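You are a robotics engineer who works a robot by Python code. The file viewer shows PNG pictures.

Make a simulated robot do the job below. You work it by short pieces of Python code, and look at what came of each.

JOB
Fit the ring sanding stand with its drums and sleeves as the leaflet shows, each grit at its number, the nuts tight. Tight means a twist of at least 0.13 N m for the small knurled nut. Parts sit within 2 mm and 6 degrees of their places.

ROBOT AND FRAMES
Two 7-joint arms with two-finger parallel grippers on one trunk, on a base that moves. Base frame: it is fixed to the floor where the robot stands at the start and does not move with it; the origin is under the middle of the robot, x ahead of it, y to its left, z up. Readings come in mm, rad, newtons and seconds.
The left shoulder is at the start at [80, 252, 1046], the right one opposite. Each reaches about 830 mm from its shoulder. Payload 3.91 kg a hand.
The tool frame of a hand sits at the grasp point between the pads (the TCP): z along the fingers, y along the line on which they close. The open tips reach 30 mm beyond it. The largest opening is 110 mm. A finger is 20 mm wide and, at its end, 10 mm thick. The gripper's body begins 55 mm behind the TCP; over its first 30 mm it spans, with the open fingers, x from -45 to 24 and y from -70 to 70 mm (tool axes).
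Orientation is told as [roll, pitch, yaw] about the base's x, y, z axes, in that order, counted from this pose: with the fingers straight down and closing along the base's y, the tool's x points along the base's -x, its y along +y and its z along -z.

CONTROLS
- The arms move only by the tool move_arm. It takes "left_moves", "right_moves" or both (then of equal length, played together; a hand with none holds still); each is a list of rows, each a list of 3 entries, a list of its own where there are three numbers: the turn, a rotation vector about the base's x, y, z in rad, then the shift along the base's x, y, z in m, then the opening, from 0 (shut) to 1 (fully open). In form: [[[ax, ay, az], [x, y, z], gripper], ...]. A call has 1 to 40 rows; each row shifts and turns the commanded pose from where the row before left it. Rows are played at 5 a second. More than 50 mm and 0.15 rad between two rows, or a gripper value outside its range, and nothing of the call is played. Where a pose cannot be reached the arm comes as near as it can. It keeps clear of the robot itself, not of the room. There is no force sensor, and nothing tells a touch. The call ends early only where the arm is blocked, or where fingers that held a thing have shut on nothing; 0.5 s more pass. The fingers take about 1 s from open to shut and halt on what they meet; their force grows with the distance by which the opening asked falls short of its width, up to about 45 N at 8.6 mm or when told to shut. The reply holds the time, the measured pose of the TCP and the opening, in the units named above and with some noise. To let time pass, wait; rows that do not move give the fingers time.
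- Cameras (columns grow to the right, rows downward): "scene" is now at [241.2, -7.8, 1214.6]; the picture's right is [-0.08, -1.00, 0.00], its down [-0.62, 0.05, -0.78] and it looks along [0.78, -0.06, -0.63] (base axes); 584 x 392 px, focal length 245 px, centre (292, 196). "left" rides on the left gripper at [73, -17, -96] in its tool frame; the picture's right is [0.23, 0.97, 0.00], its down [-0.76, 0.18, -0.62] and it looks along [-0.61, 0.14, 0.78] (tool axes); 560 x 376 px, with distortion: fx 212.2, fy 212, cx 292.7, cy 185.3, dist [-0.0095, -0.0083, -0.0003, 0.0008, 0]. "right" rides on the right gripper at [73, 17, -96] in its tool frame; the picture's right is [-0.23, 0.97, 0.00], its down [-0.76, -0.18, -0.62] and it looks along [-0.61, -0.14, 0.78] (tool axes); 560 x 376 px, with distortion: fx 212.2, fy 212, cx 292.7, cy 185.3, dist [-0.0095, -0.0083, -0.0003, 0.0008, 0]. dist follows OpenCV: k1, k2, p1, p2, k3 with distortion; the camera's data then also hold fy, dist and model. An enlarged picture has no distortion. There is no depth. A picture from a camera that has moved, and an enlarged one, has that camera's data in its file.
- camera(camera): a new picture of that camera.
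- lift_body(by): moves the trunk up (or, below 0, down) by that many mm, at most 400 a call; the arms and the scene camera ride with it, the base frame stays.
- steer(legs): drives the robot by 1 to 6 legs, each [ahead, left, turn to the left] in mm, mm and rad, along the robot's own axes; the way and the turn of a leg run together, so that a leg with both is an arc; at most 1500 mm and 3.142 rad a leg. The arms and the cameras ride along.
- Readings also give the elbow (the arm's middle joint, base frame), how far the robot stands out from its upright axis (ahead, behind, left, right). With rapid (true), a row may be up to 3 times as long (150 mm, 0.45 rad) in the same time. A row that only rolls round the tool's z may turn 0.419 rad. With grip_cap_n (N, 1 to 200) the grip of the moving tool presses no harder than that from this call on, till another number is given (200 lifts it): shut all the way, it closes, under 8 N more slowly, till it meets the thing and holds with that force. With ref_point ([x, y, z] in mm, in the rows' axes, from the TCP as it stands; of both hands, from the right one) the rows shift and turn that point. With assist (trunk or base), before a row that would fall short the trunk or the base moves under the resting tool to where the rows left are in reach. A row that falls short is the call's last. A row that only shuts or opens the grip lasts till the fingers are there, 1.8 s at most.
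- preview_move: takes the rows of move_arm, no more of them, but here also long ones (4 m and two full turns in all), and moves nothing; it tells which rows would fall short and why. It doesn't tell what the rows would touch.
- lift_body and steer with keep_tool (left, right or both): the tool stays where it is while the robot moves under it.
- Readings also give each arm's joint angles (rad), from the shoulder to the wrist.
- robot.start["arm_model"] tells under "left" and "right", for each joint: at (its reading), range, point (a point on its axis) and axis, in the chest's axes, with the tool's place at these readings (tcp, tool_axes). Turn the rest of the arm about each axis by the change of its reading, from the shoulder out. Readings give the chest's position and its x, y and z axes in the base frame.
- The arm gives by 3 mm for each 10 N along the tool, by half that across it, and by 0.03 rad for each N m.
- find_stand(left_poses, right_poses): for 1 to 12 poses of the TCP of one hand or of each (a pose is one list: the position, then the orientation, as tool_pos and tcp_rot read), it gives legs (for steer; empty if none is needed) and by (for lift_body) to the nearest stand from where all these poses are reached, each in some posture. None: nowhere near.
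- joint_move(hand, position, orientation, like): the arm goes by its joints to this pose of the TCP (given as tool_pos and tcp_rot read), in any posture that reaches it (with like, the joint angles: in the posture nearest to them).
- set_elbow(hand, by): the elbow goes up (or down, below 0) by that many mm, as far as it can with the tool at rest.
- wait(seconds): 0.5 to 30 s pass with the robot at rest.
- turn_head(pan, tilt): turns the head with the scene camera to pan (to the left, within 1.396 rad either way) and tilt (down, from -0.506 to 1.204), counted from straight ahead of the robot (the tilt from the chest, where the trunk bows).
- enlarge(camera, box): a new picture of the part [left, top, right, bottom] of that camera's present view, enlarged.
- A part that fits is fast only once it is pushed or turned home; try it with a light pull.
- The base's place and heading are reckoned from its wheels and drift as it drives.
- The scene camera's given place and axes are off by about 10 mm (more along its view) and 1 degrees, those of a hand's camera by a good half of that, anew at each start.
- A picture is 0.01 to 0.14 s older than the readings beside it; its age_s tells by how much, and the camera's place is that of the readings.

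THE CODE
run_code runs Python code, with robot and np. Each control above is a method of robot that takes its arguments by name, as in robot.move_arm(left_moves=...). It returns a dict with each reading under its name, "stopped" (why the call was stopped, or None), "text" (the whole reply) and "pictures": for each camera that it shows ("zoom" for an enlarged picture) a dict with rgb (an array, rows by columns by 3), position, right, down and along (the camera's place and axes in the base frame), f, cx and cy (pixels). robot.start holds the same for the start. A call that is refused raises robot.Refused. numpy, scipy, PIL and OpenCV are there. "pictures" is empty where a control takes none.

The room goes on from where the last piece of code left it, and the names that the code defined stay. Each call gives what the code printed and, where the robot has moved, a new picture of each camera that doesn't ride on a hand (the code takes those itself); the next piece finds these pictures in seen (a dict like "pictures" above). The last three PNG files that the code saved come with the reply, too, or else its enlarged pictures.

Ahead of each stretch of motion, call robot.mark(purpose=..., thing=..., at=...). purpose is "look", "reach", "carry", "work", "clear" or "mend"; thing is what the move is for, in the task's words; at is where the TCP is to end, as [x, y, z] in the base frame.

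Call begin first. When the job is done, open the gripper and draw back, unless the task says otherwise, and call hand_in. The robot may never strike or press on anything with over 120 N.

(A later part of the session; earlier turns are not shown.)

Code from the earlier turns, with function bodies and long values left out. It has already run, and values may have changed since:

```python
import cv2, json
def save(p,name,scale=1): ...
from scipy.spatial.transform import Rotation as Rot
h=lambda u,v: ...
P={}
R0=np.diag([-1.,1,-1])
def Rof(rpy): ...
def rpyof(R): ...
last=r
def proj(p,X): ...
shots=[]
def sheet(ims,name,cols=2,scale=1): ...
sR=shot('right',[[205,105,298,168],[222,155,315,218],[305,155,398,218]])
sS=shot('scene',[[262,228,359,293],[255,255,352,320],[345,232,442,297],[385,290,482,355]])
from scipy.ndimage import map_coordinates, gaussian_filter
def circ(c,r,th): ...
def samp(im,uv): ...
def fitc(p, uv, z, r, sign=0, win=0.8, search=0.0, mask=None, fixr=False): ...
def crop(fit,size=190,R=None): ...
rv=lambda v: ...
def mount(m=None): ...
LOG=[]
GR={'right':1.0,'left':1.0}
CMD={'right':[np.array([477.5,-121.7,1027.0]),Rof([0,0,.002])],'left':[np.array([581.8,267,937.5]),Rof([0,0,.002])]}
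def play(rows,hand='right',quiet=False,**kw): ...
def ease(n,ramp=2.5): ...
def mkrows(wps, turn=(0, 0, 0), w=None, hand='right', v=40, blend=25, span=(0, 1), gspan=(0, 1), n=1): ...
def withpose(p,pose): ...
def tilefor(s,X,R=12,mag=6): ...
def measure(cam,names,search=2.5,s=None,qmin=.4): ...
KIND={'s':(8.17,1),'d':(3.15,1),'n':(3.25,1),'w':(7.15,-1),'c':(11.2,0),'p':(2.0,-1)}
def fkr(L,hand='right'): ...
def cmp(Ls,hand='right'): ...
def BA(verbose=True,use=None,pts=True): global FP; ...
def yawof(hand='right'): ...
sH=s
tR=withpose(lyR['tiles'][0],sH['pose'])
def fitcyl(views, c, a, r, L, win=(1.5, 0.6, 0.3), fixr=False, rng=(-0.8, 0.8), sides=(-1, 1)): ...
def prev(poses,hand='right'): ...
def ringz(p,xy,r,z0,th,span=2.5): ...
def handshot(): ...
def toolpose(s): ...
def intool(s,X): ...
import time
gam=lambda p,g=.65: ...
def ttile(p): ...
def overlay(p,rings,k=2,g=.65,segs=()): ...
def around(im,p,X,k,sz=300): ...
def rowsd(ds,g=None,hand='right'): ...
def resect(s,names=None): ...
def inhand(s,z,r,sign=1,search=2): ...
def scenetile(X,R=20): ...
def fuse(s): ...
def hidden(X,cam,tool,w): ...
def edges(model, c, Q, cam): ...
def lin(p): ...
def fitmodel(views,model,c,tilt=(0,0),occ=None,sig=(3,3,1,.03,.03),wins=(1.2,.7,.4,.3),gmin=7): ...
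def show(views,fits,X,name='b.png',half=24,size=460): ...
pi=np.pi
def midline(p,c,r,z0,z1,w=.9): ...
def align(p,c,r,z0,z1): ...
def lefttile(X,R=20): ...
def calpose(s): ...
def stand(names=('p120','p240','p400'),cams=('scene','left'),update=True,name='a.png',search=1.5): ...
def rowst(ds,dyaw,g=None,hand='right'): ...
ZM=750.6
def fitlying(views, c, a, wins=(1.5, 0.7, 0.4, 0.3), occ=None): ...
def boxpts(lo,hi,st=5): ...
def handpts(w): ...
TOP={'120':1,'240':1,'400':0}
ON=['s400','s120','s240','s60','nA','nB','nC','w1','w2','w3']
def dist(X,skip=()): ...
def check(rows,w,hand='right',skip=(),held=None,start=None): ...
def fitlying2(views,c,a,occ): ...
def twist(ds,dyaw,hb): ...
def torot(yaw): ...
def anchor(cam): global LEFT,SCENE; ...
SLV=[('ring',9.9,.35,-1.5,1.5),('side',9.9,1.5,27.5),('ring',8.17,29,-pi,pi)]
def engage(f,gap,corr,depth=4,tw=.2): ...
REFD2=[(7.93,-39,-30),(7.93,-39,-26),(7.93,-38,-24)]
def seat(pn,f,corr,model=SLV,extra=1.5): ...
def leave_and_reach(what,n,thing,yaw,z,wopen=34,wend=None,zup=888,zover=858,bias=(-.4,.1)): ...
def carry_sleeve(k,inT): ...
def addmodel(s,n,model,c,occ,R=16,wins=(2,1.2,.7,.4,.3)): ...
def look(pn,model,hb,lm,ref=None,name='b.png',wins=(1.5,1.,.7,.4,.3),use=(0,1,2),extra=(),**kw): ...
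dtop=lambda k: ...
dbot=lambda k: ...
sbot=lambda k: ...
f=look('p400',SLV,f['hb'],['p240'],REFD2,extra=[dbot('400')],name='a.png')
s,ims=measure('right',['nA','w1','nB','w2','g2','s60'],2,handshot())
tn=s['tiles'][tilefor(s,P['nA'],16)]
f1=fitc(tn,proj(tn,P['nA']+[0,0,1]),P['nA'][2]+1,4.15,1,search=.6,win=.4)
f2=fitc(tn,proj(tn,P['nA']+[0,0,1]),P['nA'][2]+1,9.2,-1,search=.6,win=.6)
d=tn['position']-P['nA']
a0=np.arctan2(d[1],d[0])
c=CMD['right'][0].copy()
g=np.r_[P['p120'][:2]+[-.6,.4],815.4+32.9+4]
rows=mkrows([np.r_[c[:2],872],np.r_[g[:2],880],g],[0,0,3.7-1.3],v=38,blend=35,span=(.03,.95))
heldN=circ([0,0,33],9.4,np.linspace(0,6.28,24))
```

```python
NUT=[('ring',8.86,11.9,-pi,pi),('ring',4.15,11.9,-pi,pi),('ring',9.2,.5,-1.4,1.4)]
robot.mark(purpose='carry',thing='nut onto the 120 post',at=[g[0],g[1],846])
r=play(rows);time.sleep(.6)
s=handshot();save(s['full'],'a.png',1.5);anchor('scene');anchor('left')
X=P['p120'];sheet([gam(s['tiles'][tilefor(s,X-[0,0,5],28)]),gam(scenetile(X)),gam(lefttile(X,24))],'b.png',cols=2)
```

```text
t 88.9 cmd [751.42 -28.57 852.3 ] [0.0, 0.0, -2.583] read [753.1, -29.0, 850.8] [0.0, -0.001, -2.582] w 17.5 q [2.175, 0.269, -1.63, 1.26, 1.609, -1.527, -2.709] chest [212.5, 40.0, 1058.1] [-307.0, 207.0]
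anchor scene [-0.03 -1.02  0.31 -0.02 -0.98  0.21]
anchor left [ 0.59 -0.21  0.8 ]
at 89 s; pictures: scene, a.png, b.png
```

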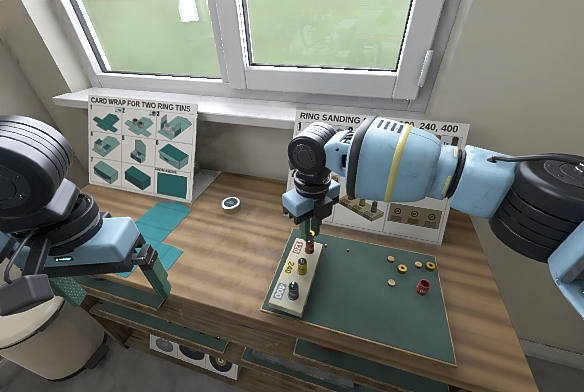

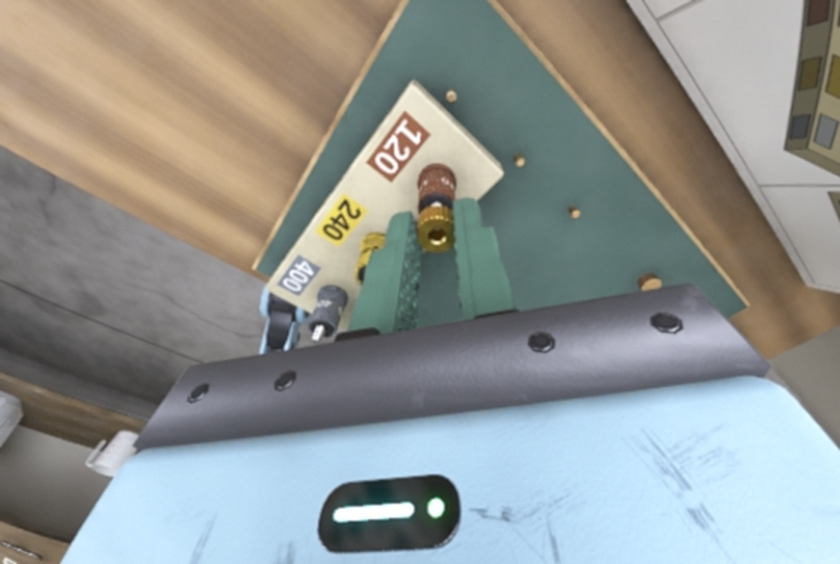

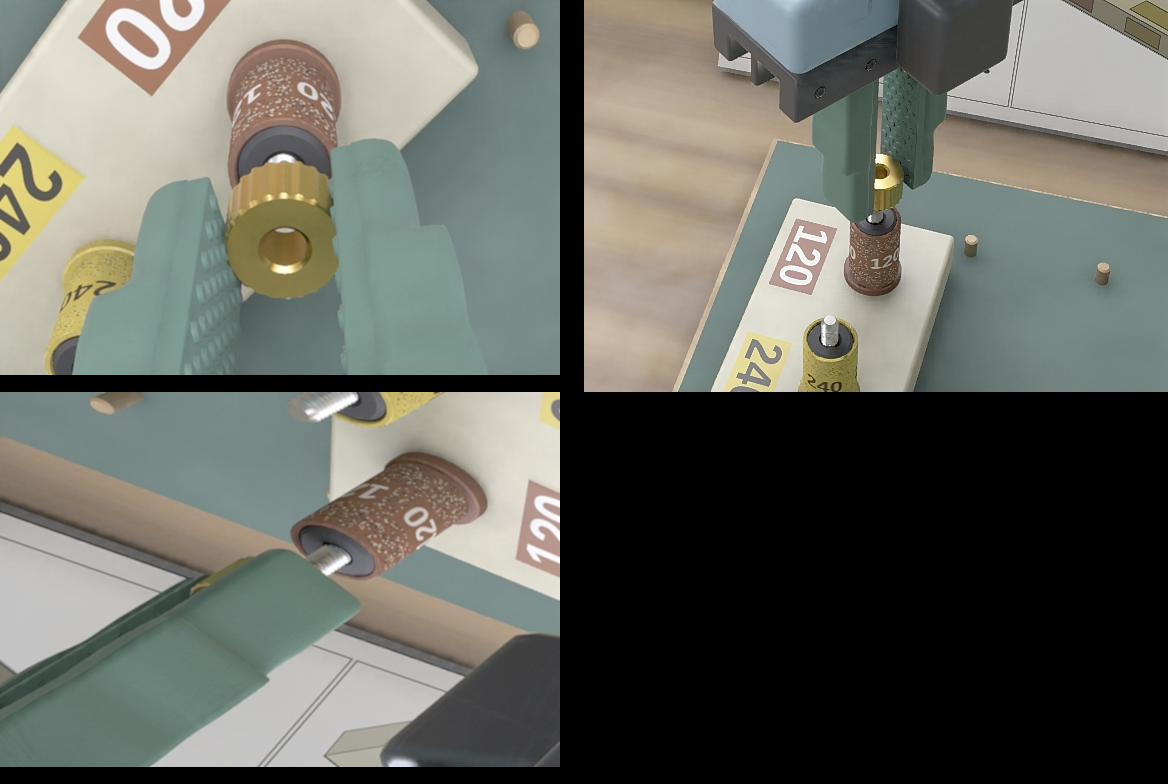

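```python
P['g1']=np.array([775.85,-74.38,759.08])
ims=[]
for sh_,ti in((sR,2),(sS,0)):
    for n in('g1','g2'):
        tl=withpose(sh_['tiles'][ti],sh_['pose']);ff=fitc(tl,proj(tl,P[n]),P[n][2],1.95,-1,search=.8,win=.35,fixr=True);ff['n']=n;ims.append(crop(ff));print(n,ff['c'],ff['q']);sh_['obs'][n]=ff
ff=fitc(withpose(tR,sH['pose']),h(865,143),P['g2'][2],1.95,-1,search=.6,win=.35);sH['obs']['g2']=ff;ims.append(crop(ff))
sN=s;s,i2=measure('right',['g1','g2','p400'],2,s);ims+=i2
cring=lambda k:('x%s'%k,[('ring',11.45,-2.7,-1.3,1.3)],P['c'+k].copy())
stop_=lambda k:('y%s'%k,[('ring',8.17,0,-1.3,1.3),('side',9.9,-22,-2)],P['c'+k]+[0,0,29.3])
sheet(ims,'lm.png',cols=8)
use=[x for x in shots[:20] if x['obs']]+[shots[129],shots[49],sN]
BA(use=use,pts=['p120','p240','p400','c120','g1','g2','nB','nC']);print(mount()[0])
t,R=toolpose(sN);print(t,t-CMD['right'][0],rpyof(R))
```

```text
g1 [775.86 -74.66 759.08] 0.4888888888888889
g2 [ 756.54 -125.9   759.08] 0.4111111111111111
g1 [775.81 -74.37 759.08] 0.5
g2 [ 755.51 -125.3   759.08] 0.1111111111111111
dropped g1
dropped g2
cost 54.4910326973113 321
scene [  6.08 -10.64  13.34   1.53  -7.35 -23.7 ] +- [0.93 1.19 1.06 0.63 0.66 0.68]
right [ 1.31 -5.18  6.27  1.54  5.02 -2.34] +- [0.82 0.93 0.88 0.15 0.31 0.44]
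left [ -1.02   3.59 -10.06   1.13   1.25  -0.24] +- [2.12 1.96 2.29 1.06 1.19 1.1 ]
odo [-0.05  1.68  0.79] finger [ 9.56  0.79 30.18] [-0.05 -0.09 -0.03  0.02  0.04 -0.01  0.05 -0.11  0.07 -0.06 -0.1   0.13 -0.12  0.08  0.14  0.03 -0.   -0.02]
0 right 18 rms 0.07 max 0.20 g2 [ 0.06  0.34 -0.14  0.03 -0.33 -0.04]
1 left 6 rms 0.09 max 0.18 c240 [ 0.03  0.27 -0.24 -0.32 -0.17 -0.04]
2 scene 14 rms 0.12 max 0.60 g2 [ 0.05 -0.33 -0.08 -0.15  0.12 -0.15]
3 scene 19 rms 0.05 max 0.17 c240 [-0.39 -0.3   0.05 -0.09 -0.33 -0.1 ]
4 right 3 rms 0.04 max 0.07 s400 [ 0.19 -0.38 -0.31 -0.25  0.21  0.14]
5 left 4 rms 0.10 max 0.18 nA [-0.13 -0.32  0.54  0.33  0.19  0.06]
8 right 13 rms 0.07 max 0.31 c120 [-0.14 -0.36 -0.4   0.15  0.22 -0.57]
9 scene 12 rms 0.04 max 0.09 nA [-0.11  0.37 -0.09  0.21  0.2   0.05]
11 right 6 rms 0.06 max 0.14 nA [ 0.22  0.09 -0.57  0.34  0.17 -0.4 ]
13 scene 12 rms 0.02 max 0.05 nB [0.25 0.15 0.07 0.06 0.02 0.13]
16 right 7 rms 0.04 max 0.12 nB [-0.18  0.28  0.19 -0.31 -0.4   0.38]
18 right 8 rms 0.07 max 0.20 c240 [-0.16 -0.41  0.66  0.06 -0.21  0.21]
19 scene 8 rms 0.03 max 0.07 c120 [ 0.36  0.04  0.04 -0.02 -0.01  0.14]
129 right 4 rms 0.06 max 0.10 nB [ 0.21  0.08  0.19 -0.37  0.26  0.75]
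49 right 4 rms 0.03 max 0.06 nB [-0.72  0.27  0.46  0.05  0.31 -0.17]
134 right 1 rms 0.01 max 0.01 p400 [ 0.25  0.15 -0.31 -0.06  0.43  0.16]
c120 [752.17 -29.1  773.84] +- [0.29 0.25 0.55]
g1 [776.6  -74.73 758.07] +- [0.49 0.25 0.69]
g2 [ 756.32 -125.78  758.92] +- [0.3  0.23 0.58]
nB [ 690.93 -232.84  761.19] +- [0.25 0.24 0.55]
nC [ 692.1  -299.07  761.16] +- [0.29 0.31 0.55]
p120 [752.17 -29.11 815.17] +- [0.29 0.25 0.53]
p240 [697.03  -5.54 815.16] +- [0.28 0.24 0.53]
p400 [641.87  18.02 815.14] +- [0.28 0.26 0.53]
[  70.25   17.94 -100.96]
[752.39 -29.36 851.15] [ 0.96 -0.79 -1.15] [ 0.   -0.   -2.58]
at 89 s; pictures: lm.png
```

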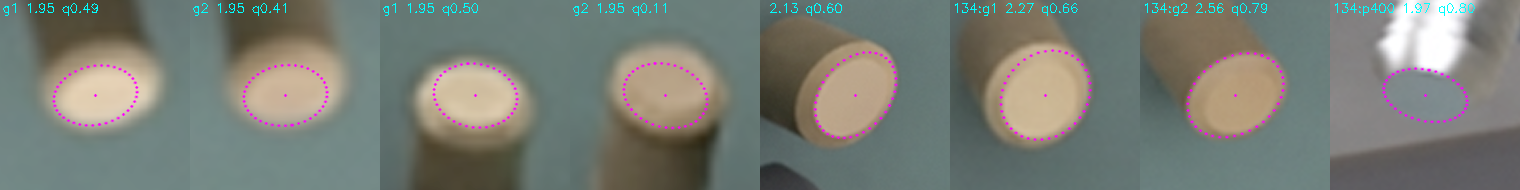

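```python
KIND['g']=(2.6,0);ims=[]
for n in('g1','g2'): P[n][2]=758.2
P['g1'][:2]=[776.1,-74.6]
shots[49]['obs'].pop('g2');sN['obs'].pop('p400')
for sh_,tls in((sR,[sR['tiles'][2]]*2),(sS,[sS['tiles'][0]]*2),(sH,[None,tR]),(sN,[sN['tiles'][tilefor(sN,P[n],5)] for n in('g1','g2')])):
    for n,tl in zip(('g1','g2'),tls):
        if tl is None: continue
        tl=withpose(tl,sh_['pose']);ff=fitc(tl,proj(tl,P[n]),P[n][2],2.6,0,search=1.2,win=.4);ff['n']=n;ims.append(crop(ff));sh_['obs'][n]=ff
sheet(ims,'lm.png',cols=8)
BA(use=use,pts=['p120','p240','p400','c120','g1','g2','nB','nC']);print(mount()[0])
ZM=P['dC'][2]-29
REFS=[(9.9,-30,-15),(9.9,-32,-20),(9.9,-34,-16)]
f=look('p120',NUT,32.9,['g1','g2'],REFS,extra=[cring('120')],use=(0,1),sig=(3,3,1,.01,.01));cmp(LOG[-1:])
```

```text
cost 35.93449758354968 321
scene [  5.63 -10.19  13.14   1.25  -7.59 -23.64] +- [0.92 1.19 1.07 0.65 0.66 0.68]
right [ 0.83 -5.24  6.37  1.55  4.96 -2.39] +- [0.84 0.93 0.87 0.15 0.31 0.43]
left [-1.12  3.38 -9.82  1.2   1.33 -0.13] +- [2.12 1.96 2.29 1.06 1.19 1.1 ]
odo [-0.18  1.74  0.77] finger [ 9.56  0.79 30.18] [-0.05 -0.09 -0.02  0.02  0.04 -0.01  0.04 -0.11  0.07 -0.05 -0.1   0.13 -0.12  0.08  0.13  0.03 -0.   -0.02]
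0 right 18 rms 0.05 max 0.14 c120 [-0.09  0.52 -0.24 -0.   -0.27 -0.11]
1 left 6 rms 0.09 max 0.18 c240 [ 0.07  0.38 -0.23 -0.33 -0.19 -0.05]
2 scene 14 rms 0.04 max 0.14 c120 [ 0.17  0.07 -0.02 -0.01  0.06 -0.05]
3 scene 19 rms 0.06 max 0.17 c240 [-0.41 -0.47  0.06 -0.11 -0.34 -0.08]
4 right 3 rms 0.04 max 0.06 s400 [ 0.17 -0.27 -0.3  -0.24  0.19  0.1 ]
5 left 4 rms 0.09 max 0.16 nA [-0.17 -0.43  0.52  0.35  0.22  0.07]
8 right 13 rms 0.07 max 0.30 c120 [-0.14 -0.2  -0.34  0.14  0.21 -0.58]
9 scene 12 rms 0.04 max 0.10 nA [-0.14  0.31 -0.11  0.17  0.22  0.01]
11 right 6 rms 0.03 max 0.09 nA [ 0.39 -0.21 -0.36  0.34  0.21 -0.23]
13 scene 12 rms 0.02 max 0.05 s400 [0.23 0.08 0.06 0.02 0.03 0.1 ]
16 right 7 rms 0.04 max 0.12 nB [-0.25  0.32  0.27 -0.33 -0.46  0.4 ]
18 right 8 rms 0.07 max 0.18 c240 [-0.18 -0.32  0.62  0.12 -0.18  0.16]
19 scene 8 rms 0.03 max 0.07 c120 [ 0.31 -0.05  0.   -0.07  0.02  0.09]
129 right 4 rms 0.06 max 0.11 nB [ 0.18  0.07  0.22 -0.36  0.22  0.74]
49 right 3 rms 0.01 max 0.02 nB [ 0.09  0.02  0.06  0.03  0.26 -0.11]
134 right 2 rms 0.01 max 0.01 g1 [ 0.28  0.06 -0.03 -0.06  0.42 -0.02]
c120 [752.2  -29.11 773.75] +- [0.28 0.25 0.56]
g1 [775.69 -74.38 758.42] +- [0.32 0.24 0.59]
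g2 [ 756.29 -125.88  758.31] +- [0.3  0.23 0.59]
nB [ 690.94 -232.91  761.17] +- [0.24 0.24 0.54]
nC [ 692.11 -299.18  761.14] +- [0.29 0.31 0.55]
p120 [752.2  -29.11 815.09] +- [0.28 0.25 0.54]
p240 [697.08  -5.54 815.07] +- [0.27 0.24 0.54]
p400 [641.91  18.05 815.07] +- [0.27 0.26 0.54]
[  70.32   17.96 -100.96]
anchor scene [-0.03 -1.02  0.31 -0.02 -0.98  0.21]
anchor left [ 0.59 -0.21  0.8 ]
x120 [ 0.29 -0.45  0.  ] {(0, 0): (59, 0.0)}
resect 3 max res 1.2 tool [752.3  -29.42 851.08] -cmd [ 0.87 -0.84 -1.22] [   -0.09    -0.47 -2581.77]
align [ 0.02 -0.05 -0.  ] r 9.89
align [-0.07 -0.42  0.  ] r 9.83
align [-0.66 -0.57  0.  ] r 9.90
OFFSET [-0.46 -0.41  3.03] tilt [ 9.   -2.88] sd [0.05 0.06 0.03] in tool [-0.51 -0.2  32.96] {(0, 0): (65, -0.03), (0, 1): (50, 0.03), (0, 2): (30, 0.03), (1, 0): (33, -0.05), (1, 1): (22, -0.19), (1, 2): (25, 0.0)}
88.9 fk-cmd [ 1.59 -0.45 -2.87] [ 0.35 -0.8   0.6 ] read-cmd [ 1.68 -0.43 -1.5 ] [-0.53  0.85  1.19]
at 89 s; pictures: lm.png, b.png
```

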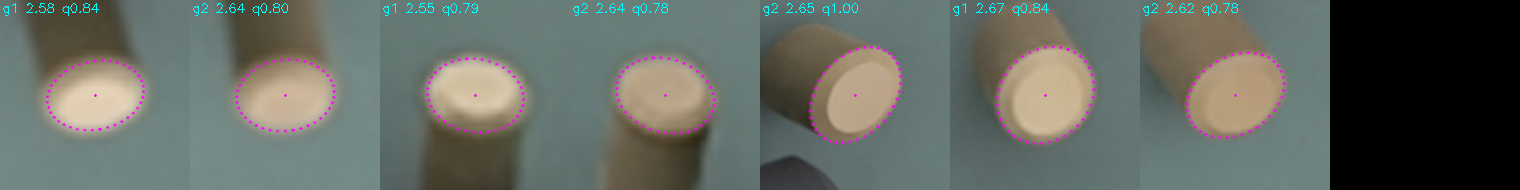

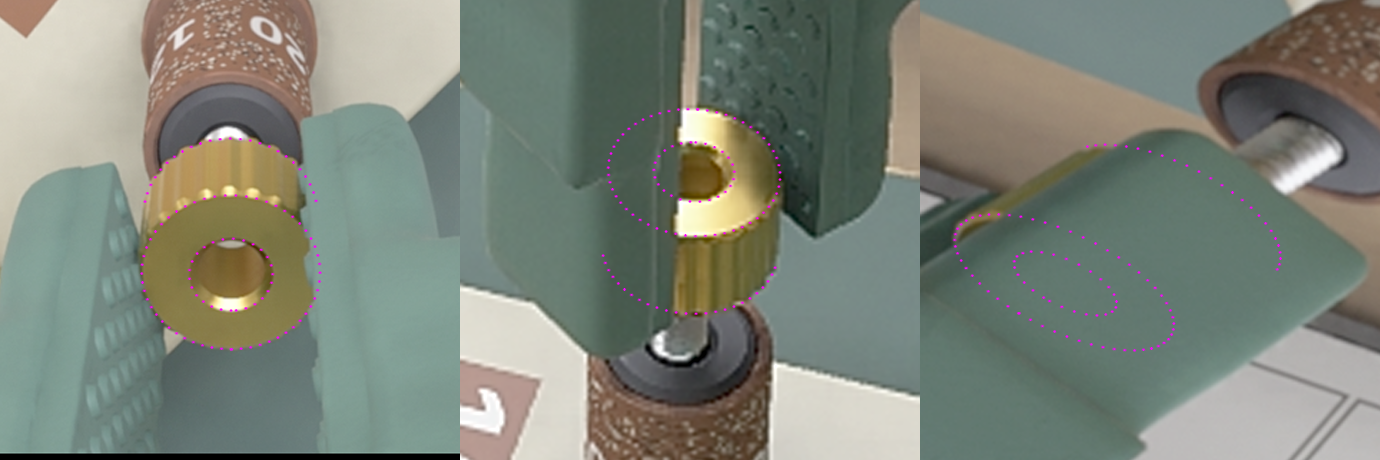

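```python
robot.mark(purpose='work',thing='screw the nut onto the 120 post',at=[751.7,-28.4,837])
r=play(rowst([[.15,.15,-1.5],[.1,.1,-1.8],[0,0,-1.4],[0,0,-1],[0,0,-.8]],[0,0,-.04,-.1,-.14]))
f=look('p120',NUT,f['hb'],['g1','g2'],[(9.9,-30,-20),(9.9,-34,-24),None],extra=[cring('120')],use=(0,1),sig=(3,3,1,.01,.01));cmp(LOG[-1:])
```

```text
t 90.3 cmd [751.67 -28.32 845.8 ] [0.0, 0.0, -2.863] read [752.5, -29.5, 844.0] [0.001, -0.002, -2.864] w 17.5 q [2.157, 0.269, -1.623, 1.26, 1.595, -1.525, -2.428] chest [212.5, 40.0, 1058.1] [-307.0, 207.0]
anchor scene [-0.03 -1.02  0.31 -0.02 -0.98  0.21]
anchor left [ 0.54 -0.48  1.12]
x120 [ 0.63 -0.36 -0.  ] {(0, 0): (59, -0.0)}
resect 3 max res 2.0 tool [752.37 -29.28 844.93] -cmd [ 0.7  -0.95 -0.87] [   -1.4     -1.21 -2861.72]
align [ 0.   -0.19 -0.  ] r 9.87
align [-0.08 -0.46  0.  ] r 9.87
OFFSET [-0.63 -0.05 -3.41] tilt [ 0.47 -3.06] sd [0.04 0.06 0.03] in tool [-0.69 -0.29 33.25] {(0, 0): (60, -0.02), (0, 1): (52, 0.03), (0, 2): (30, 0.09), (1, 0): (55, 0.01), (1, 1): (39, -0.17), (1, 2): (29, 0.15)}
90.3 fk-cmd [ 0.53 -0.44 -3.58] [1.09 2.55 0.32] read-cmd [ 0.83 -1.18 -1.8 ] [-1.51  1.65 -0.81]
at 90 s; pictures: scene, b.png
```

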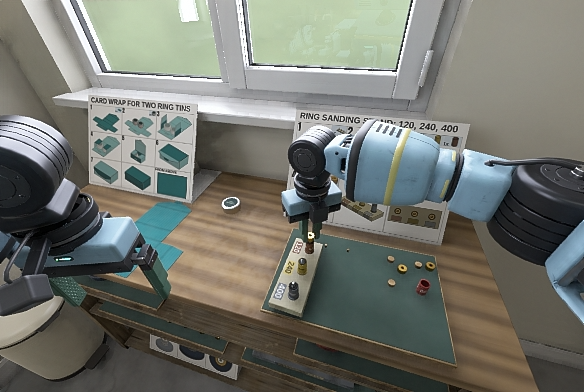

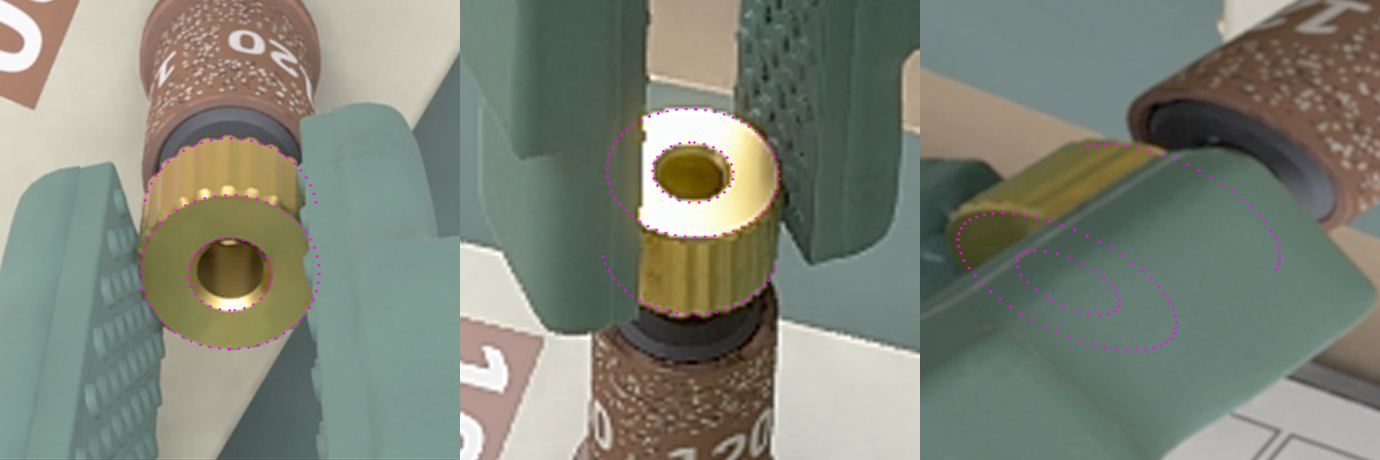

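```python
r=play(rowst([[0,0,-.75]]*4,[-.1,-.14,-.14,-.14]))
REFN=[None,None,None]
f=look('p120',NUT,f['hb'],['g1','g2'],REFN,extra=[cring('120')],use=(0,1),sig=(3,3,1,.01,.01));cmp(LOG[-1:])
```

```text
t 91.5 cmd [751.67 -28.32 842.8 ] [0.0, 0.0, 2.9] read [752.8, -29.9, 839.2] [-0.001, 0.0, 2.905] w 17.4 q [2.164, 0.271, -1.641, 1.262, 1.602, -1.511, -1.911] chest [212.7, 40.9, 1057.2] [-307.0, 207.0]
anchor scene [ 0.26 -0.62  0.41  0.34 -0.59  0.41]
anchor left [ 0.54 -0.48  1.12]
x120 [ 0.24 -0.81 -0.  ] {(0, 0): (59, -0.0)}
resect 3 max res 2.2 tool [752.59 -29.28 841.96] -cmd [ 0.91 -0.96 -0.84] [  -0.48   -0.5  2904.  ]
OFFSET [ 0.03  0.   -6.86] tilt [-0.7  -5.05] sd [0.04 0.06 0.02] in tool [-0.36 -0.07 33.73] {(0, 0): (60, 0.03), (0, 1): (47, 0.03), (0, 2): (32, 0.1), (1, 0): (74, 0.06), (1, 1): (52, -0.13), (1, 2): (36, 0.18)}
91.5 fk-cmd [ 1.22 -1.78 -2.58] [-0.68 -1.38  2.77] read-cmd [ 1.13 -1.58 -3.6 ] [ 0.97 -0.24  5.  ]
at 91 s; pictures: scene, b.png
```

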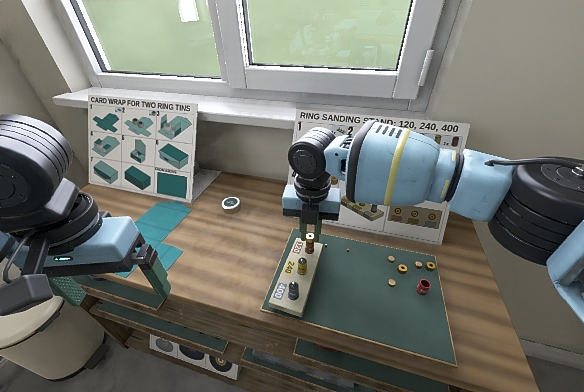

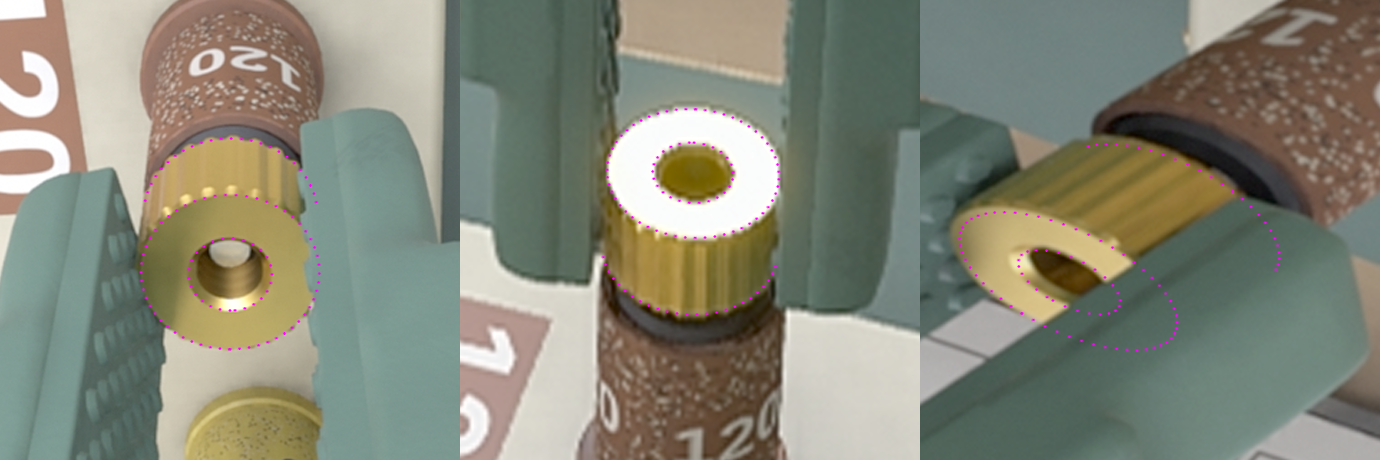

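```python
def nutdepth(s=None,zt=21.1,name='a.png',d0=None):
    # from the hand camera alone: nut top in the tool frame, and how deep the post's tip lies under the nut's top face
    s=s or handshot();t,R=toolpose(s);s['tiles']=[];p=ttile(s['tiles'][tilefor(s,t+R[:,2]*zt,14)]);w=last['right_gripper_width']
    g=fitmodel([p],NUT[:2],np.array([0,0,-zt-11.9]),occ=((np.zeros(3),R0),w),sig=(3,3,2,1e-5,1e-5),wins=(1.5,1,.6,.3,.2));top=g['c']+[0,0,11.9]
    im=lin(p);best=[];cam=p['position'];th_=np.linspace(0,2*pi,72,endpoint=False)
    for d in np.arange(-1.5,8,.05):
        c=top-[0,0,d];X=circ(c,2.0,th_)
        Y=X+(cam-X)*((top[2]-1-X[:,2])/(cam[2]-X[:,2]))[:,None];vis=(np.hypot(*(Y-top)[:,:2].T)<2.85)|(d<1)
        gr=np.linalg.norm(samp(im,proj(p,circ(c,2.12,th_)))-samp(im,proj(p,circ(c,1.88,th_))),axis=1)
        best.append((np.sqrt(gr[vis]).mean() if vis.sum()>15 else 0,d))
    sc,d=max(b for b in best if d0 is None or abs(b[1]-d0)<1.3)
    k=4;o=overlay(p,[(top,4.15,(255,0,255)),(top-[0,0,d],2.0,(0,255,0))],k,.8);o=around(o,p,top,k,330)
    if name: save(dict(rgb=o),name)
    print('nut top in tool',R0@top,'post depth %.2f score %.1f'%(d,sc));return R0@top,d,o
_,_,o1=nutdepth(f['s'],name=None)
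r=play(rowst([[0,0,-.625]]*4,[-.1,-.14,-.14,-.14]))
f=look('p120',NUT,33.2,['g1','g2'],REFN,extra=[cring('120')],use=(0,1),sig=(3,3,1,.01,.01));cmp(LOG[-1:])
_,_,o2=nutdepth(f['s'],name=None);sheet([o1,o2],'a.png')
```

```text
nut top in tool [-0.17 -0.04 21.23] post depth 4.95 score 9.2
t 92.8 cmd [751.67 -28.32 840.3 ] [0.0, 0.0, 2.38] read [752.7, -30.0, 839.1] [-0.002, 0.001, 2.377] w 17.6 q [2.164, 0.269, -1.642, 1.262, 1.602, -1.51, -1.382] chest [212.4, 40.9, 1057.2] [-307.0, 207.0]
anchor scene [ 0.32 -0.48  0.41  0.27 -0.4   0.31]
anchor left [ 0.43 -0.31  0.8 ]
x120 [ 0.13 -1.08 -0.  ] {(0, 0): (59, -0.01)}
resect 2 max res 1.7 tool [752.31 -29.36 841.67] -cmd [ 0.64 -1.03  1.37] [  -1.58    1.73 2376.27]
OFFSET [-0.01  0.11 -7.1 ] tilt [ 1.11 -2.37] sd [0.05 0.06 0.03] in tool [-0.39 -0.12 33.68] {(0, 0): (59, 0.0), (0, 1): (45, 0.02), (0, 2): (30, 0.1), (1, 0): (38, 0.07), (1, 1): (32, -0.17), (1, 2): (26, 0.06)}
92.8 fk-cmd [ 0.91 -0.8  -0.4 ] [-0.83 -1.68 -4.24] read-cmd [ 1.03 -1.68 -1.2 ] [ 0.75 -2.11 -3.  ]
nut top in tool [-0.2  -0.05 21.29] post depth 4.85 score 9.4
at 93 s; pictures: scene, b.png, a.png
```

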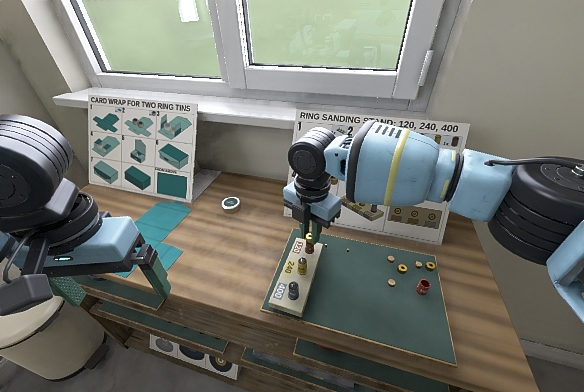

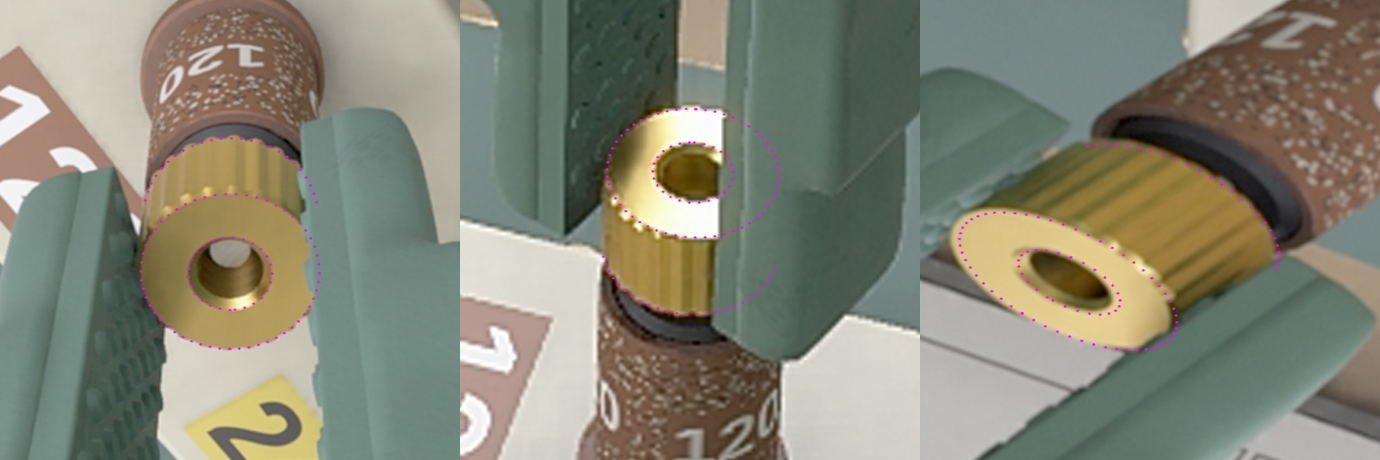

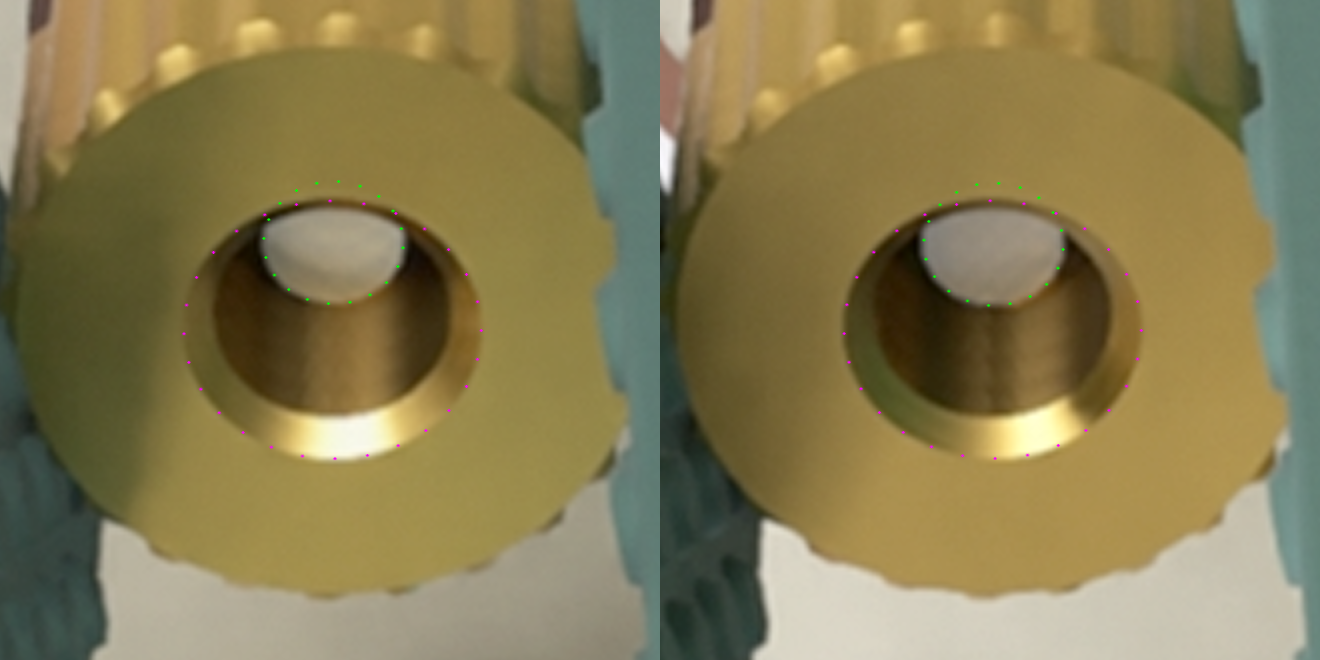

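```python
def rollrows(ang,g=None,vmax=.41,ramp=1.5):
    n=1
    while np.diff(ease(n,ramp)).max()*abs(ang)>vmax: n+=1
    return [[[0,0,float(a*ang)],[0,0,0],GR['right'] if g is None else g] for a in np.diff(ease(n,ramp))]
q7=lambda:last['right_joint angles'][6]
r=play(rollrows(-(2.78-q7())));time.sleep(.5);cmp(LOG[-1:])
f=look('p120',NUT,33.4,['p240','p400'],REFN,extra=[cring('120')],use=(0,1,2),sig=(3,3,1,.01,.01))
x,d,_=nutdepth(f['s'],name='c.png');stand(('p240','p400'),update=False,name='lm.png')
```

```text
t 95.5 cmd [751.67 -28.32 840.3 ] [0.0, -0.0, -1.782] read [752.5, -28.4, 840.7] [-0.002, -0.001, -1.777] w 17.6 q [2.201, 0.267, -1.7, 1.262, 1.655, -1.471, 2.77] chest [213.4, 41.6, 1055.6] [-307.0, 207.0]
95.5 fk-cmd [ 0.96 -0.41  0.8 ] [ 4.78 -0.5   1.83] read-cmd [ 0.83 -0.08  0.4 ] [-0.56  2.16  5.  ]
anchor scene [ 0.9  -0.03  0.72  0.74 -0.04  0.62]
anchor left [ 0.54 -0.48  1.12]
x120 [-0.32 -0.41  0.  ] {(0, 0): (59, 0.0)}
resect 3 max res 1.2 tool [752.19 -29.15 840.49] -cmd [ 0.52 -0.83  0.19] [   -1.35     0.81 -1776.46]
OFFSET [-0.01  0.26 -7.45] tilt [16.04 -0.57] sd [0.07 0.06 0.09] in tool [ 0.26 -0.02 32.84] {(0, 0): (62, -0.03), (0, 1): (37, 0.02), (0, 2): (37, -0.01), (2, 0): (19, -0.1), (2, 2): (10, -0.02)}
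nut top in tool [-0.37 -0.08 21.58] post depth 4.20 score 7.2
scene p240 [-0.02 -0.04  0.  ] r 2.02 q 1.00
scene p400 [-0.07  0.04  0.  ] r 2.05 q 0.97
left p240 [ 0.06 -0.25  0.  ] r 1.98 q 0.79
left p400 [-0.01 -0.2   0.  ] r 2.05 q 0.80
stand moved [-0.01 -0.11  0.11]
at 95 s; pictures: scene, b.png, c.png, lm.png
```

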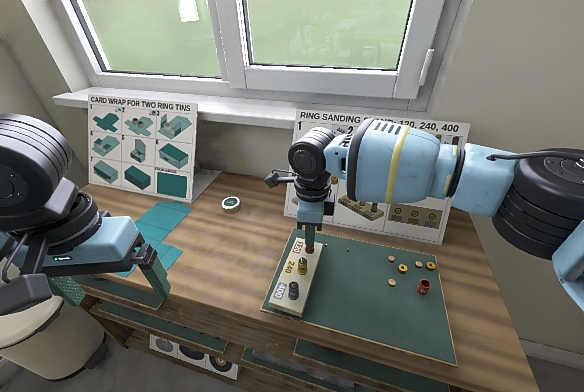

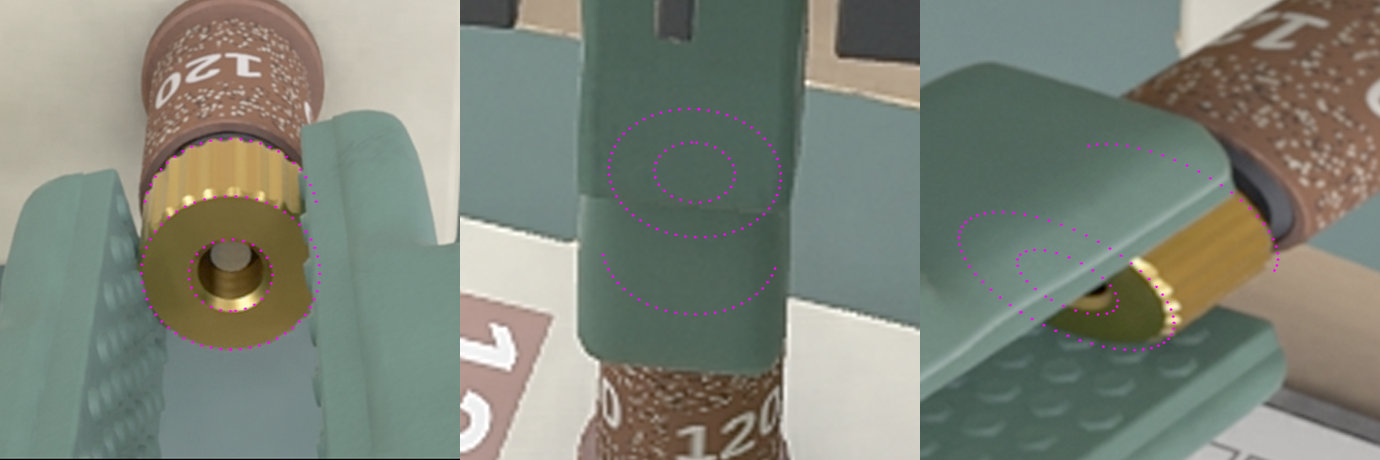

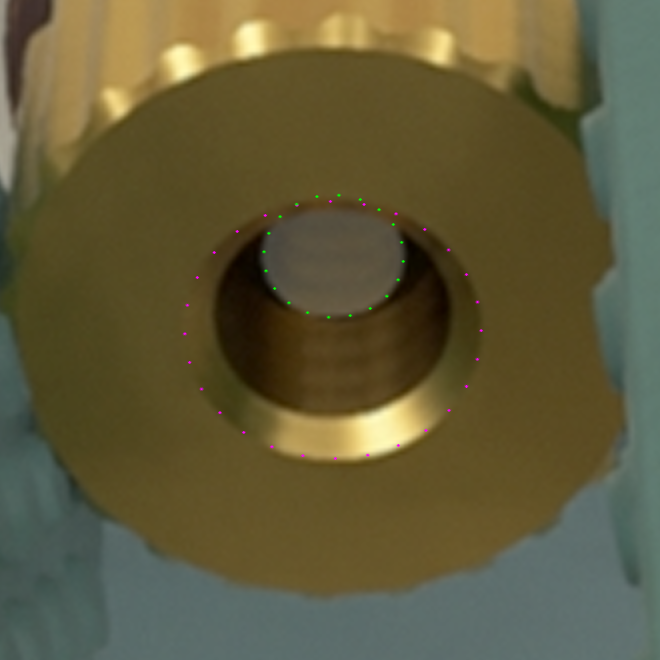

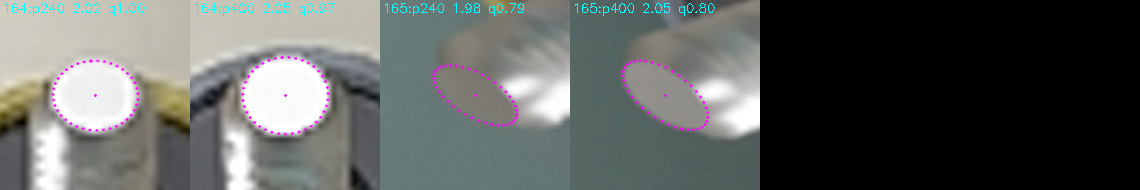

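```python
def turnrows(ang,d0=(0,0,0),d1=(0,0,0),g=None):
    g=GR['right'] if g is None else g;sg=np.sign(ang);mid=abs(ang)-.28;n=int(np.ceil(mid/.415))
    return [[[0,0,float(sg*.14)],(np.array(d0)/1000).tolist(),g]]+[[[0,0,float(sg*mid/n)],[0,0,0],g]]*n+[[[0,0,float(sg*.14)],(np.array(d1)/1000).tolist(),g]]
OPEN=27/110;STROKE=5.62
def windback(ang=STROKE,d=(0,0,0)): return rowsd([[0,0,0]],OPEN)+turnrows(ang,d,g=OPEN)
def stroke(ang=STROKE,d=(0,0)): return rowsd([[0,0,0]],0.)+turnrows(-ang,[d[0],d[1],-ang/2/pi],g=0.)
rows=windback(d=[0,0,.4]);print(robot.preview_move(right_moves=rows)['text'])
r=play(rows);time.sleep(.5);cmp(LOG[-1:])
x,d,_=nutdepth(zt=20.7,d0=4.2)
```

```text
every row is in reach
t 99.3 cmd [751.67 -28.32 840.7 ] [0.0, 0.0, -2.445] read [752.3, -29.5, 839.6] [0.0, -0.003, -2.443] w 26.8 q [2.152, 0.269, -1.623, 1.26, 1.587, -1.525, -2.847] chest [213.5, 41.4, 1055.8] [-307.0, 207.0]
99.3 fk-cmd [ 0.78 -1.27 -1.09] [-3.29  0.87  1.7 ] read-cmd [ 0.63 -1.18 -1.1 ] [-1.93  2.3   2.19]
nut top in tool [ 0.07 -0.12 20.84] post depth 4.25 score 8.4
at 99 s; pictures: scene, a.png
```

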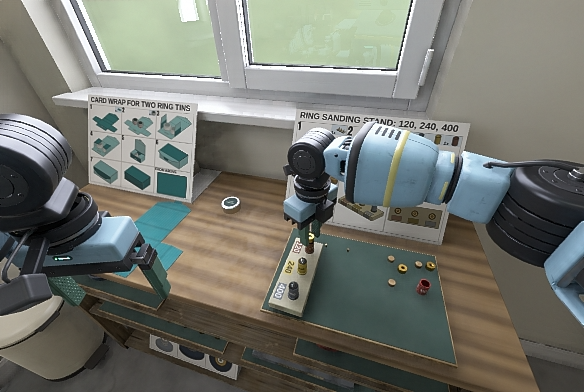

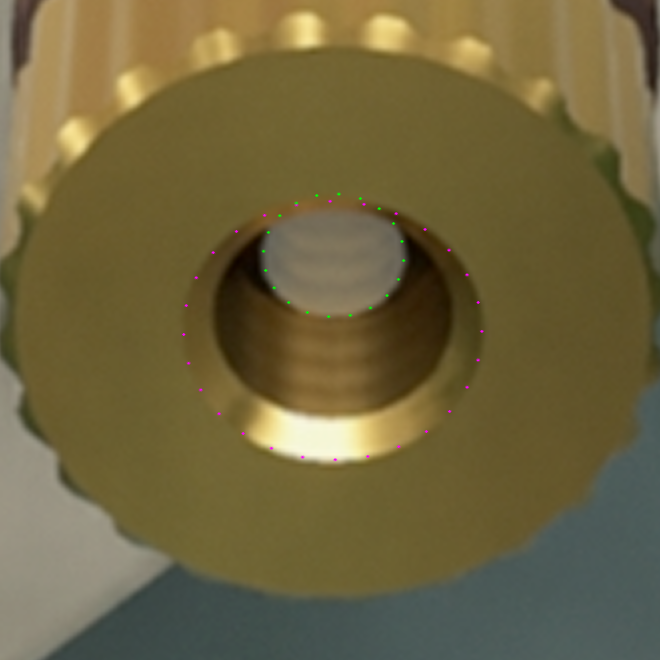

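```python
def lag(): 
    L=LOG[-1];c=L['cmd']['right'][1]
    return 1000*Rot.from_matrix(fkr(L)[1]@c.T).as_rotvec()[2],1000*Rot.from_matrix(Rof(L['right_tcp_rot'])@c.T).as_rotvec()[2]
def rundown(n,d):
    ims=[]
    for i in range(n):
        r=play(stroke(),grip_cap_n=20);print('lag',lag())
        if r['stopped']: break
        r=play(windback(),quiet=True);time.sleep(.4)
        if r['stopped']: break
        x,d1,o=nutdepth(zt=20.9,d0=d-.89,name=None);ims.append(o)
        ok=abs(d-d1-.89)<.25 and np.abs(x[:2]).max()<.9;d=d1
        if not ok: print('check');break
    sheet(ims,'a.png',cols=3,scale=.7);return x,d
x,d=rundown(3,4.22);print(last['right_joint angles'])
anchor('scene');anchor('left');stand(('p240','p400'),update=False,name='lm.png')
X=P['p120']-[0,0,10];sheet([gam(scenetile(X)),gam(lefttile(X,24))],'b.png',cols=2,scale=1.3)
```

```text
t 103.6 cmd [751.67 -28.32 839.81] [0.0, -0.0, -1.782] read [751.9, -30.6, 838.3] [-0.005, -0.002, -1.785] w 17.6 q [2.194, 0.264, -1.702, 1.255, 1.651, -1.475, 2.772] chest [213.0, 40.3, 1057.4] [-307.0, 207.0]
lag (np.float64(-3.822201067458378), np.float64(-3.0049927500021365))
nut top in tool [ 0.3   0.05 20.5 ] post depth 3.30 score 8.6
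t 111.8 cmd [751.67 -28.32 838.91] [0.0, -0.0, -1.782] read [753.0, -28.0, 837.0] [-0.002, 0.002, -1.785] w 17.7 q [2.189, 0.267, -1.691, 1.258, 1.644, -1.477, 2.775] chest [214.0, 41.1, 1055.3] [-307.0, 207.0]
lag (np.float64(-5.712701394286536), np.float64(-2.997998000000218))
nut top in tool [ 0.34  0.12 20.45] post depth 2.55 score 8.6
t 119.9 cmd [751.67 -28.32 838.02] [0.0, -0.0, -1.782] read [751.4, -30.7, 836.5] [-0.001, -0.004, -1.782] w 17.6 q [2.192, 0.265, -1.702, 1.258, 1.646, -1.473, 2.772] chest [213.7, 40.9, 1056.0] [-307.0, 207.0]
lag (np.float64(-1.3480189602541952), np.float64(-0.001999999999908283))
nut top in tool [-0.57 -0.23 20.65] post depth 1.55 score 7.7
[2.147, 0.265, -1.63, 1.253, 1.587, -1.517, -2.854]
anchor scene [-0.15 -0.97  0.21 -0.06 -1.13  0.21]
anchor left [ 0.59 -0.21  0.8 ]
scene p240 [-0.15 -0.3   0.  ] r 1.84 q 0.63
scene p400 [-0.14 -0.06  0.  ] r 2.03 q 1.00
left p240 [-0.1  -0.16  0.  ] r 2.00 q 0.78
left p400 [-0.14 -0.06  0.  ] r 2.06 q 0.78
stand moved [-0.16 -0.2  -2.38]
at 124 s; pictures: scene, a.png, lm.png, b.png
```

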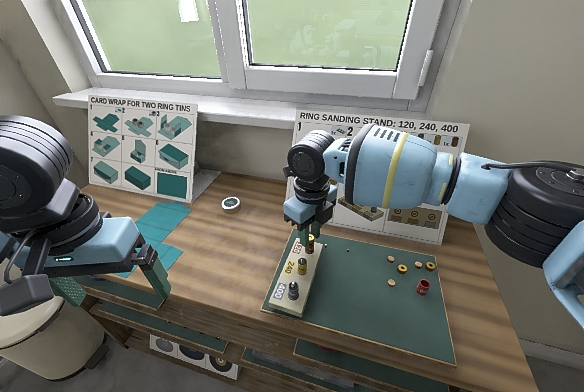

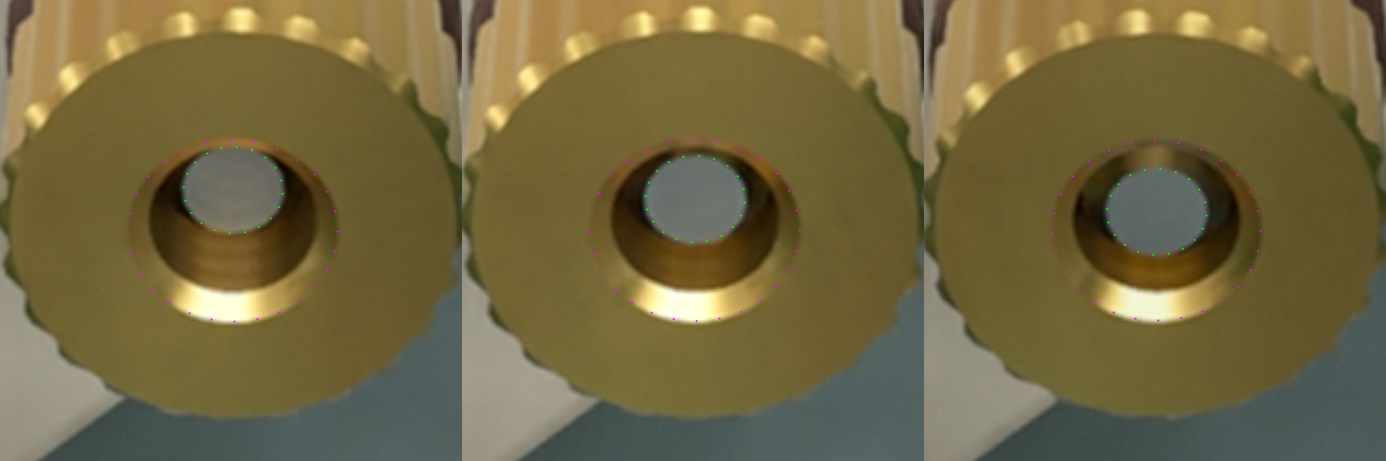

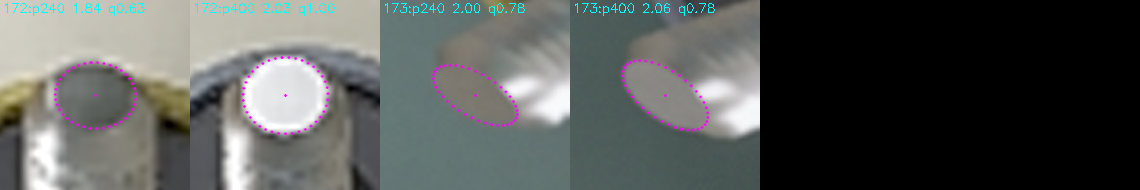

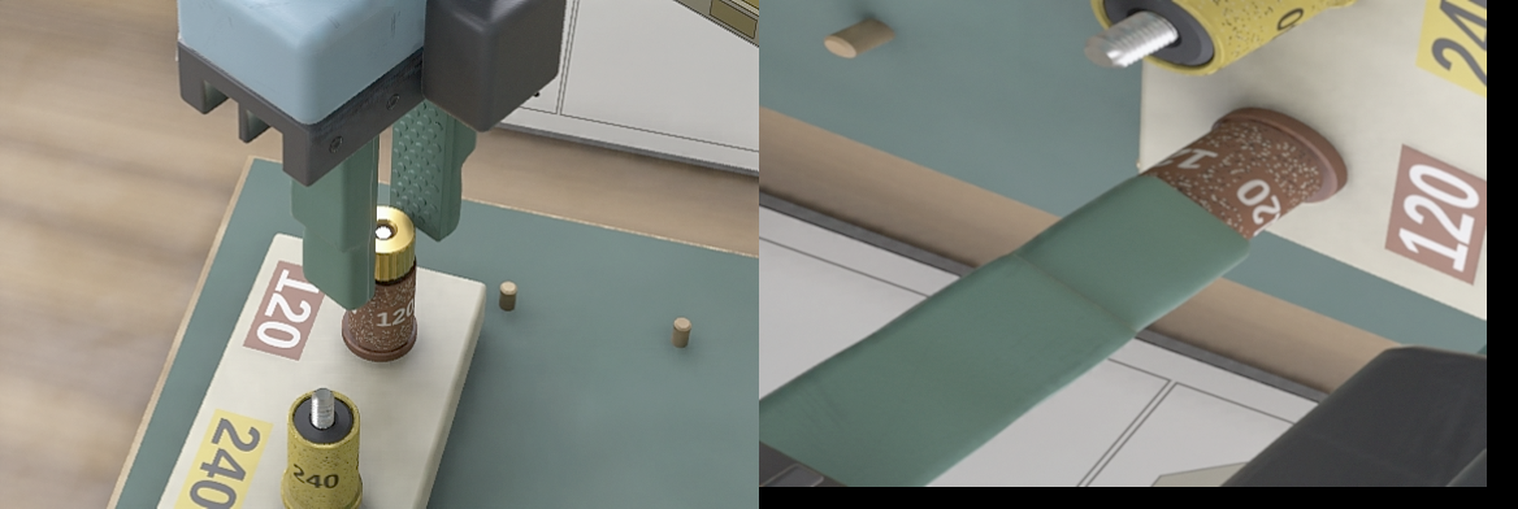

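```python
def knurl(s,x):
    p=ttile(s['tiles'][0]);top=R0@x;a0=np.arctan2(p['position'][1],p['position'][0]);th_=a0+np.linspace(-.7,.9,320);im=lin(p)
    prof=[(8.6,0),(8.8,0),(8.95,-.1),(9.05,-.2),(9.15,-.3),(9.25,-.4),(9.3,-.6),(9.3,-.9),(9.3,-1.3),(9.3,-2),(9.3,-3),(9.3,-5)]
    strip=np.array([samp(im,proj(p,circ(top+[0,0,z],r,th_))) for r,z in prof])
    g=np.log(strip[3:7].sum(-1).mean(0)+10);g=(g-gaussian_filter(g,30))*np.hanning(len(g))
    amp={n:np.sum(g*np.exp(-1j*n*(th_-a0))) for n in range(20,31)};nb=max(amp,key=lambda n:abs(amp[n]))
    return np.angle(amp[24])/24,nb,cv2.resize(strip.astype(np.uint8),(960,72),interpolation=cv2.INTER_CUBIC)
def standshift(n='p400'):
    anchor('scene');s,_=measure('scene',[n],1.5);f=s['obs'].get(n);return None if f is None else (f['c']-P[n])[:2]
wrapk=lambda a:(a+pi/24)%(pi/12)-pi/24
strips=[]
def state(d,n='p400'):
    time.sleep(.4);s=handshot();x,d,o=nutdepth(s,zt=20.7,d0=d,name=None);ph,nb,st=knurl(s,x);strips.append(st);sh=standshift(n)
    print('   q7',q7(),'phase %.3f'%ph,nb,'lag %.1f %.1f'%lag(),'stand',sh);return x,d,ph,sh,o
r=play(rowsd([[0,0,0]],0.)+turnrows(-3.0,[0,0,-1.5],[0,0,-.8],g=0.),grip_cap_n=15)
x,d,ph0,sh,o=state(1.1)
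for i in range(5):
    if sh is None or np.abs(sh).max()>.6: break
    r=play(rowst([[0,0,-.07]],[-.14])+rowst([[0,0,0]],[-.33]),quiet=True)
    x,d,ph,sh,o=state(d)
    if abs(wrapk(ph-ph0))>.04: print('slip');break
    ph0=ph
sheet(strips,'b.png',cols=1);save(dict(rgb=o),'a.png')
```

```text
t 126.8 cmd [751.67 -28.32 835.72] [0.0, 0.0, 0.838] read [751.6, -29.1, 837.2] [-0.002, -0.002, 0.838] w 18.0 q [2.162, 0.269, -1.658, 1.262, 1.606, -1.496, 0.155] chest [213.4, 41.0, 1058.3] [-307.0, 207.0]
nut top in tool [-0.45 -0.11 20.38] post depth 1.00 score 15.1
anchor scene [-0.03 -1.02  0.31 -0.02 -0.98  0.21]
   q7 0.155 phase 0.114 28 lag 0.3 -0.0 stand [-0.08 -0.17]
nut top in tool [-0.45 -0.11 20.31] post depth 0.95 score 14.5
anchor scene [ 0.15 -0.58  0.31  0.15 -0.37  0.21]
   q7 0.628 phase 0.076 28 lag 0.3 -2.0 stand [-0.05 -0.06]
nut top in tool [-0.38 -0.11 19.22] post depth 0.95 score 13.9
anchor scene [0.74 0.21 0.52 0.71 0.3  0.52]
   q7 1.096 phase -0.060 20 lag 1.5 3.0 stand [-0.02  0.07]
slip
at 128 s; pictures: scene, b.png, a.png
```

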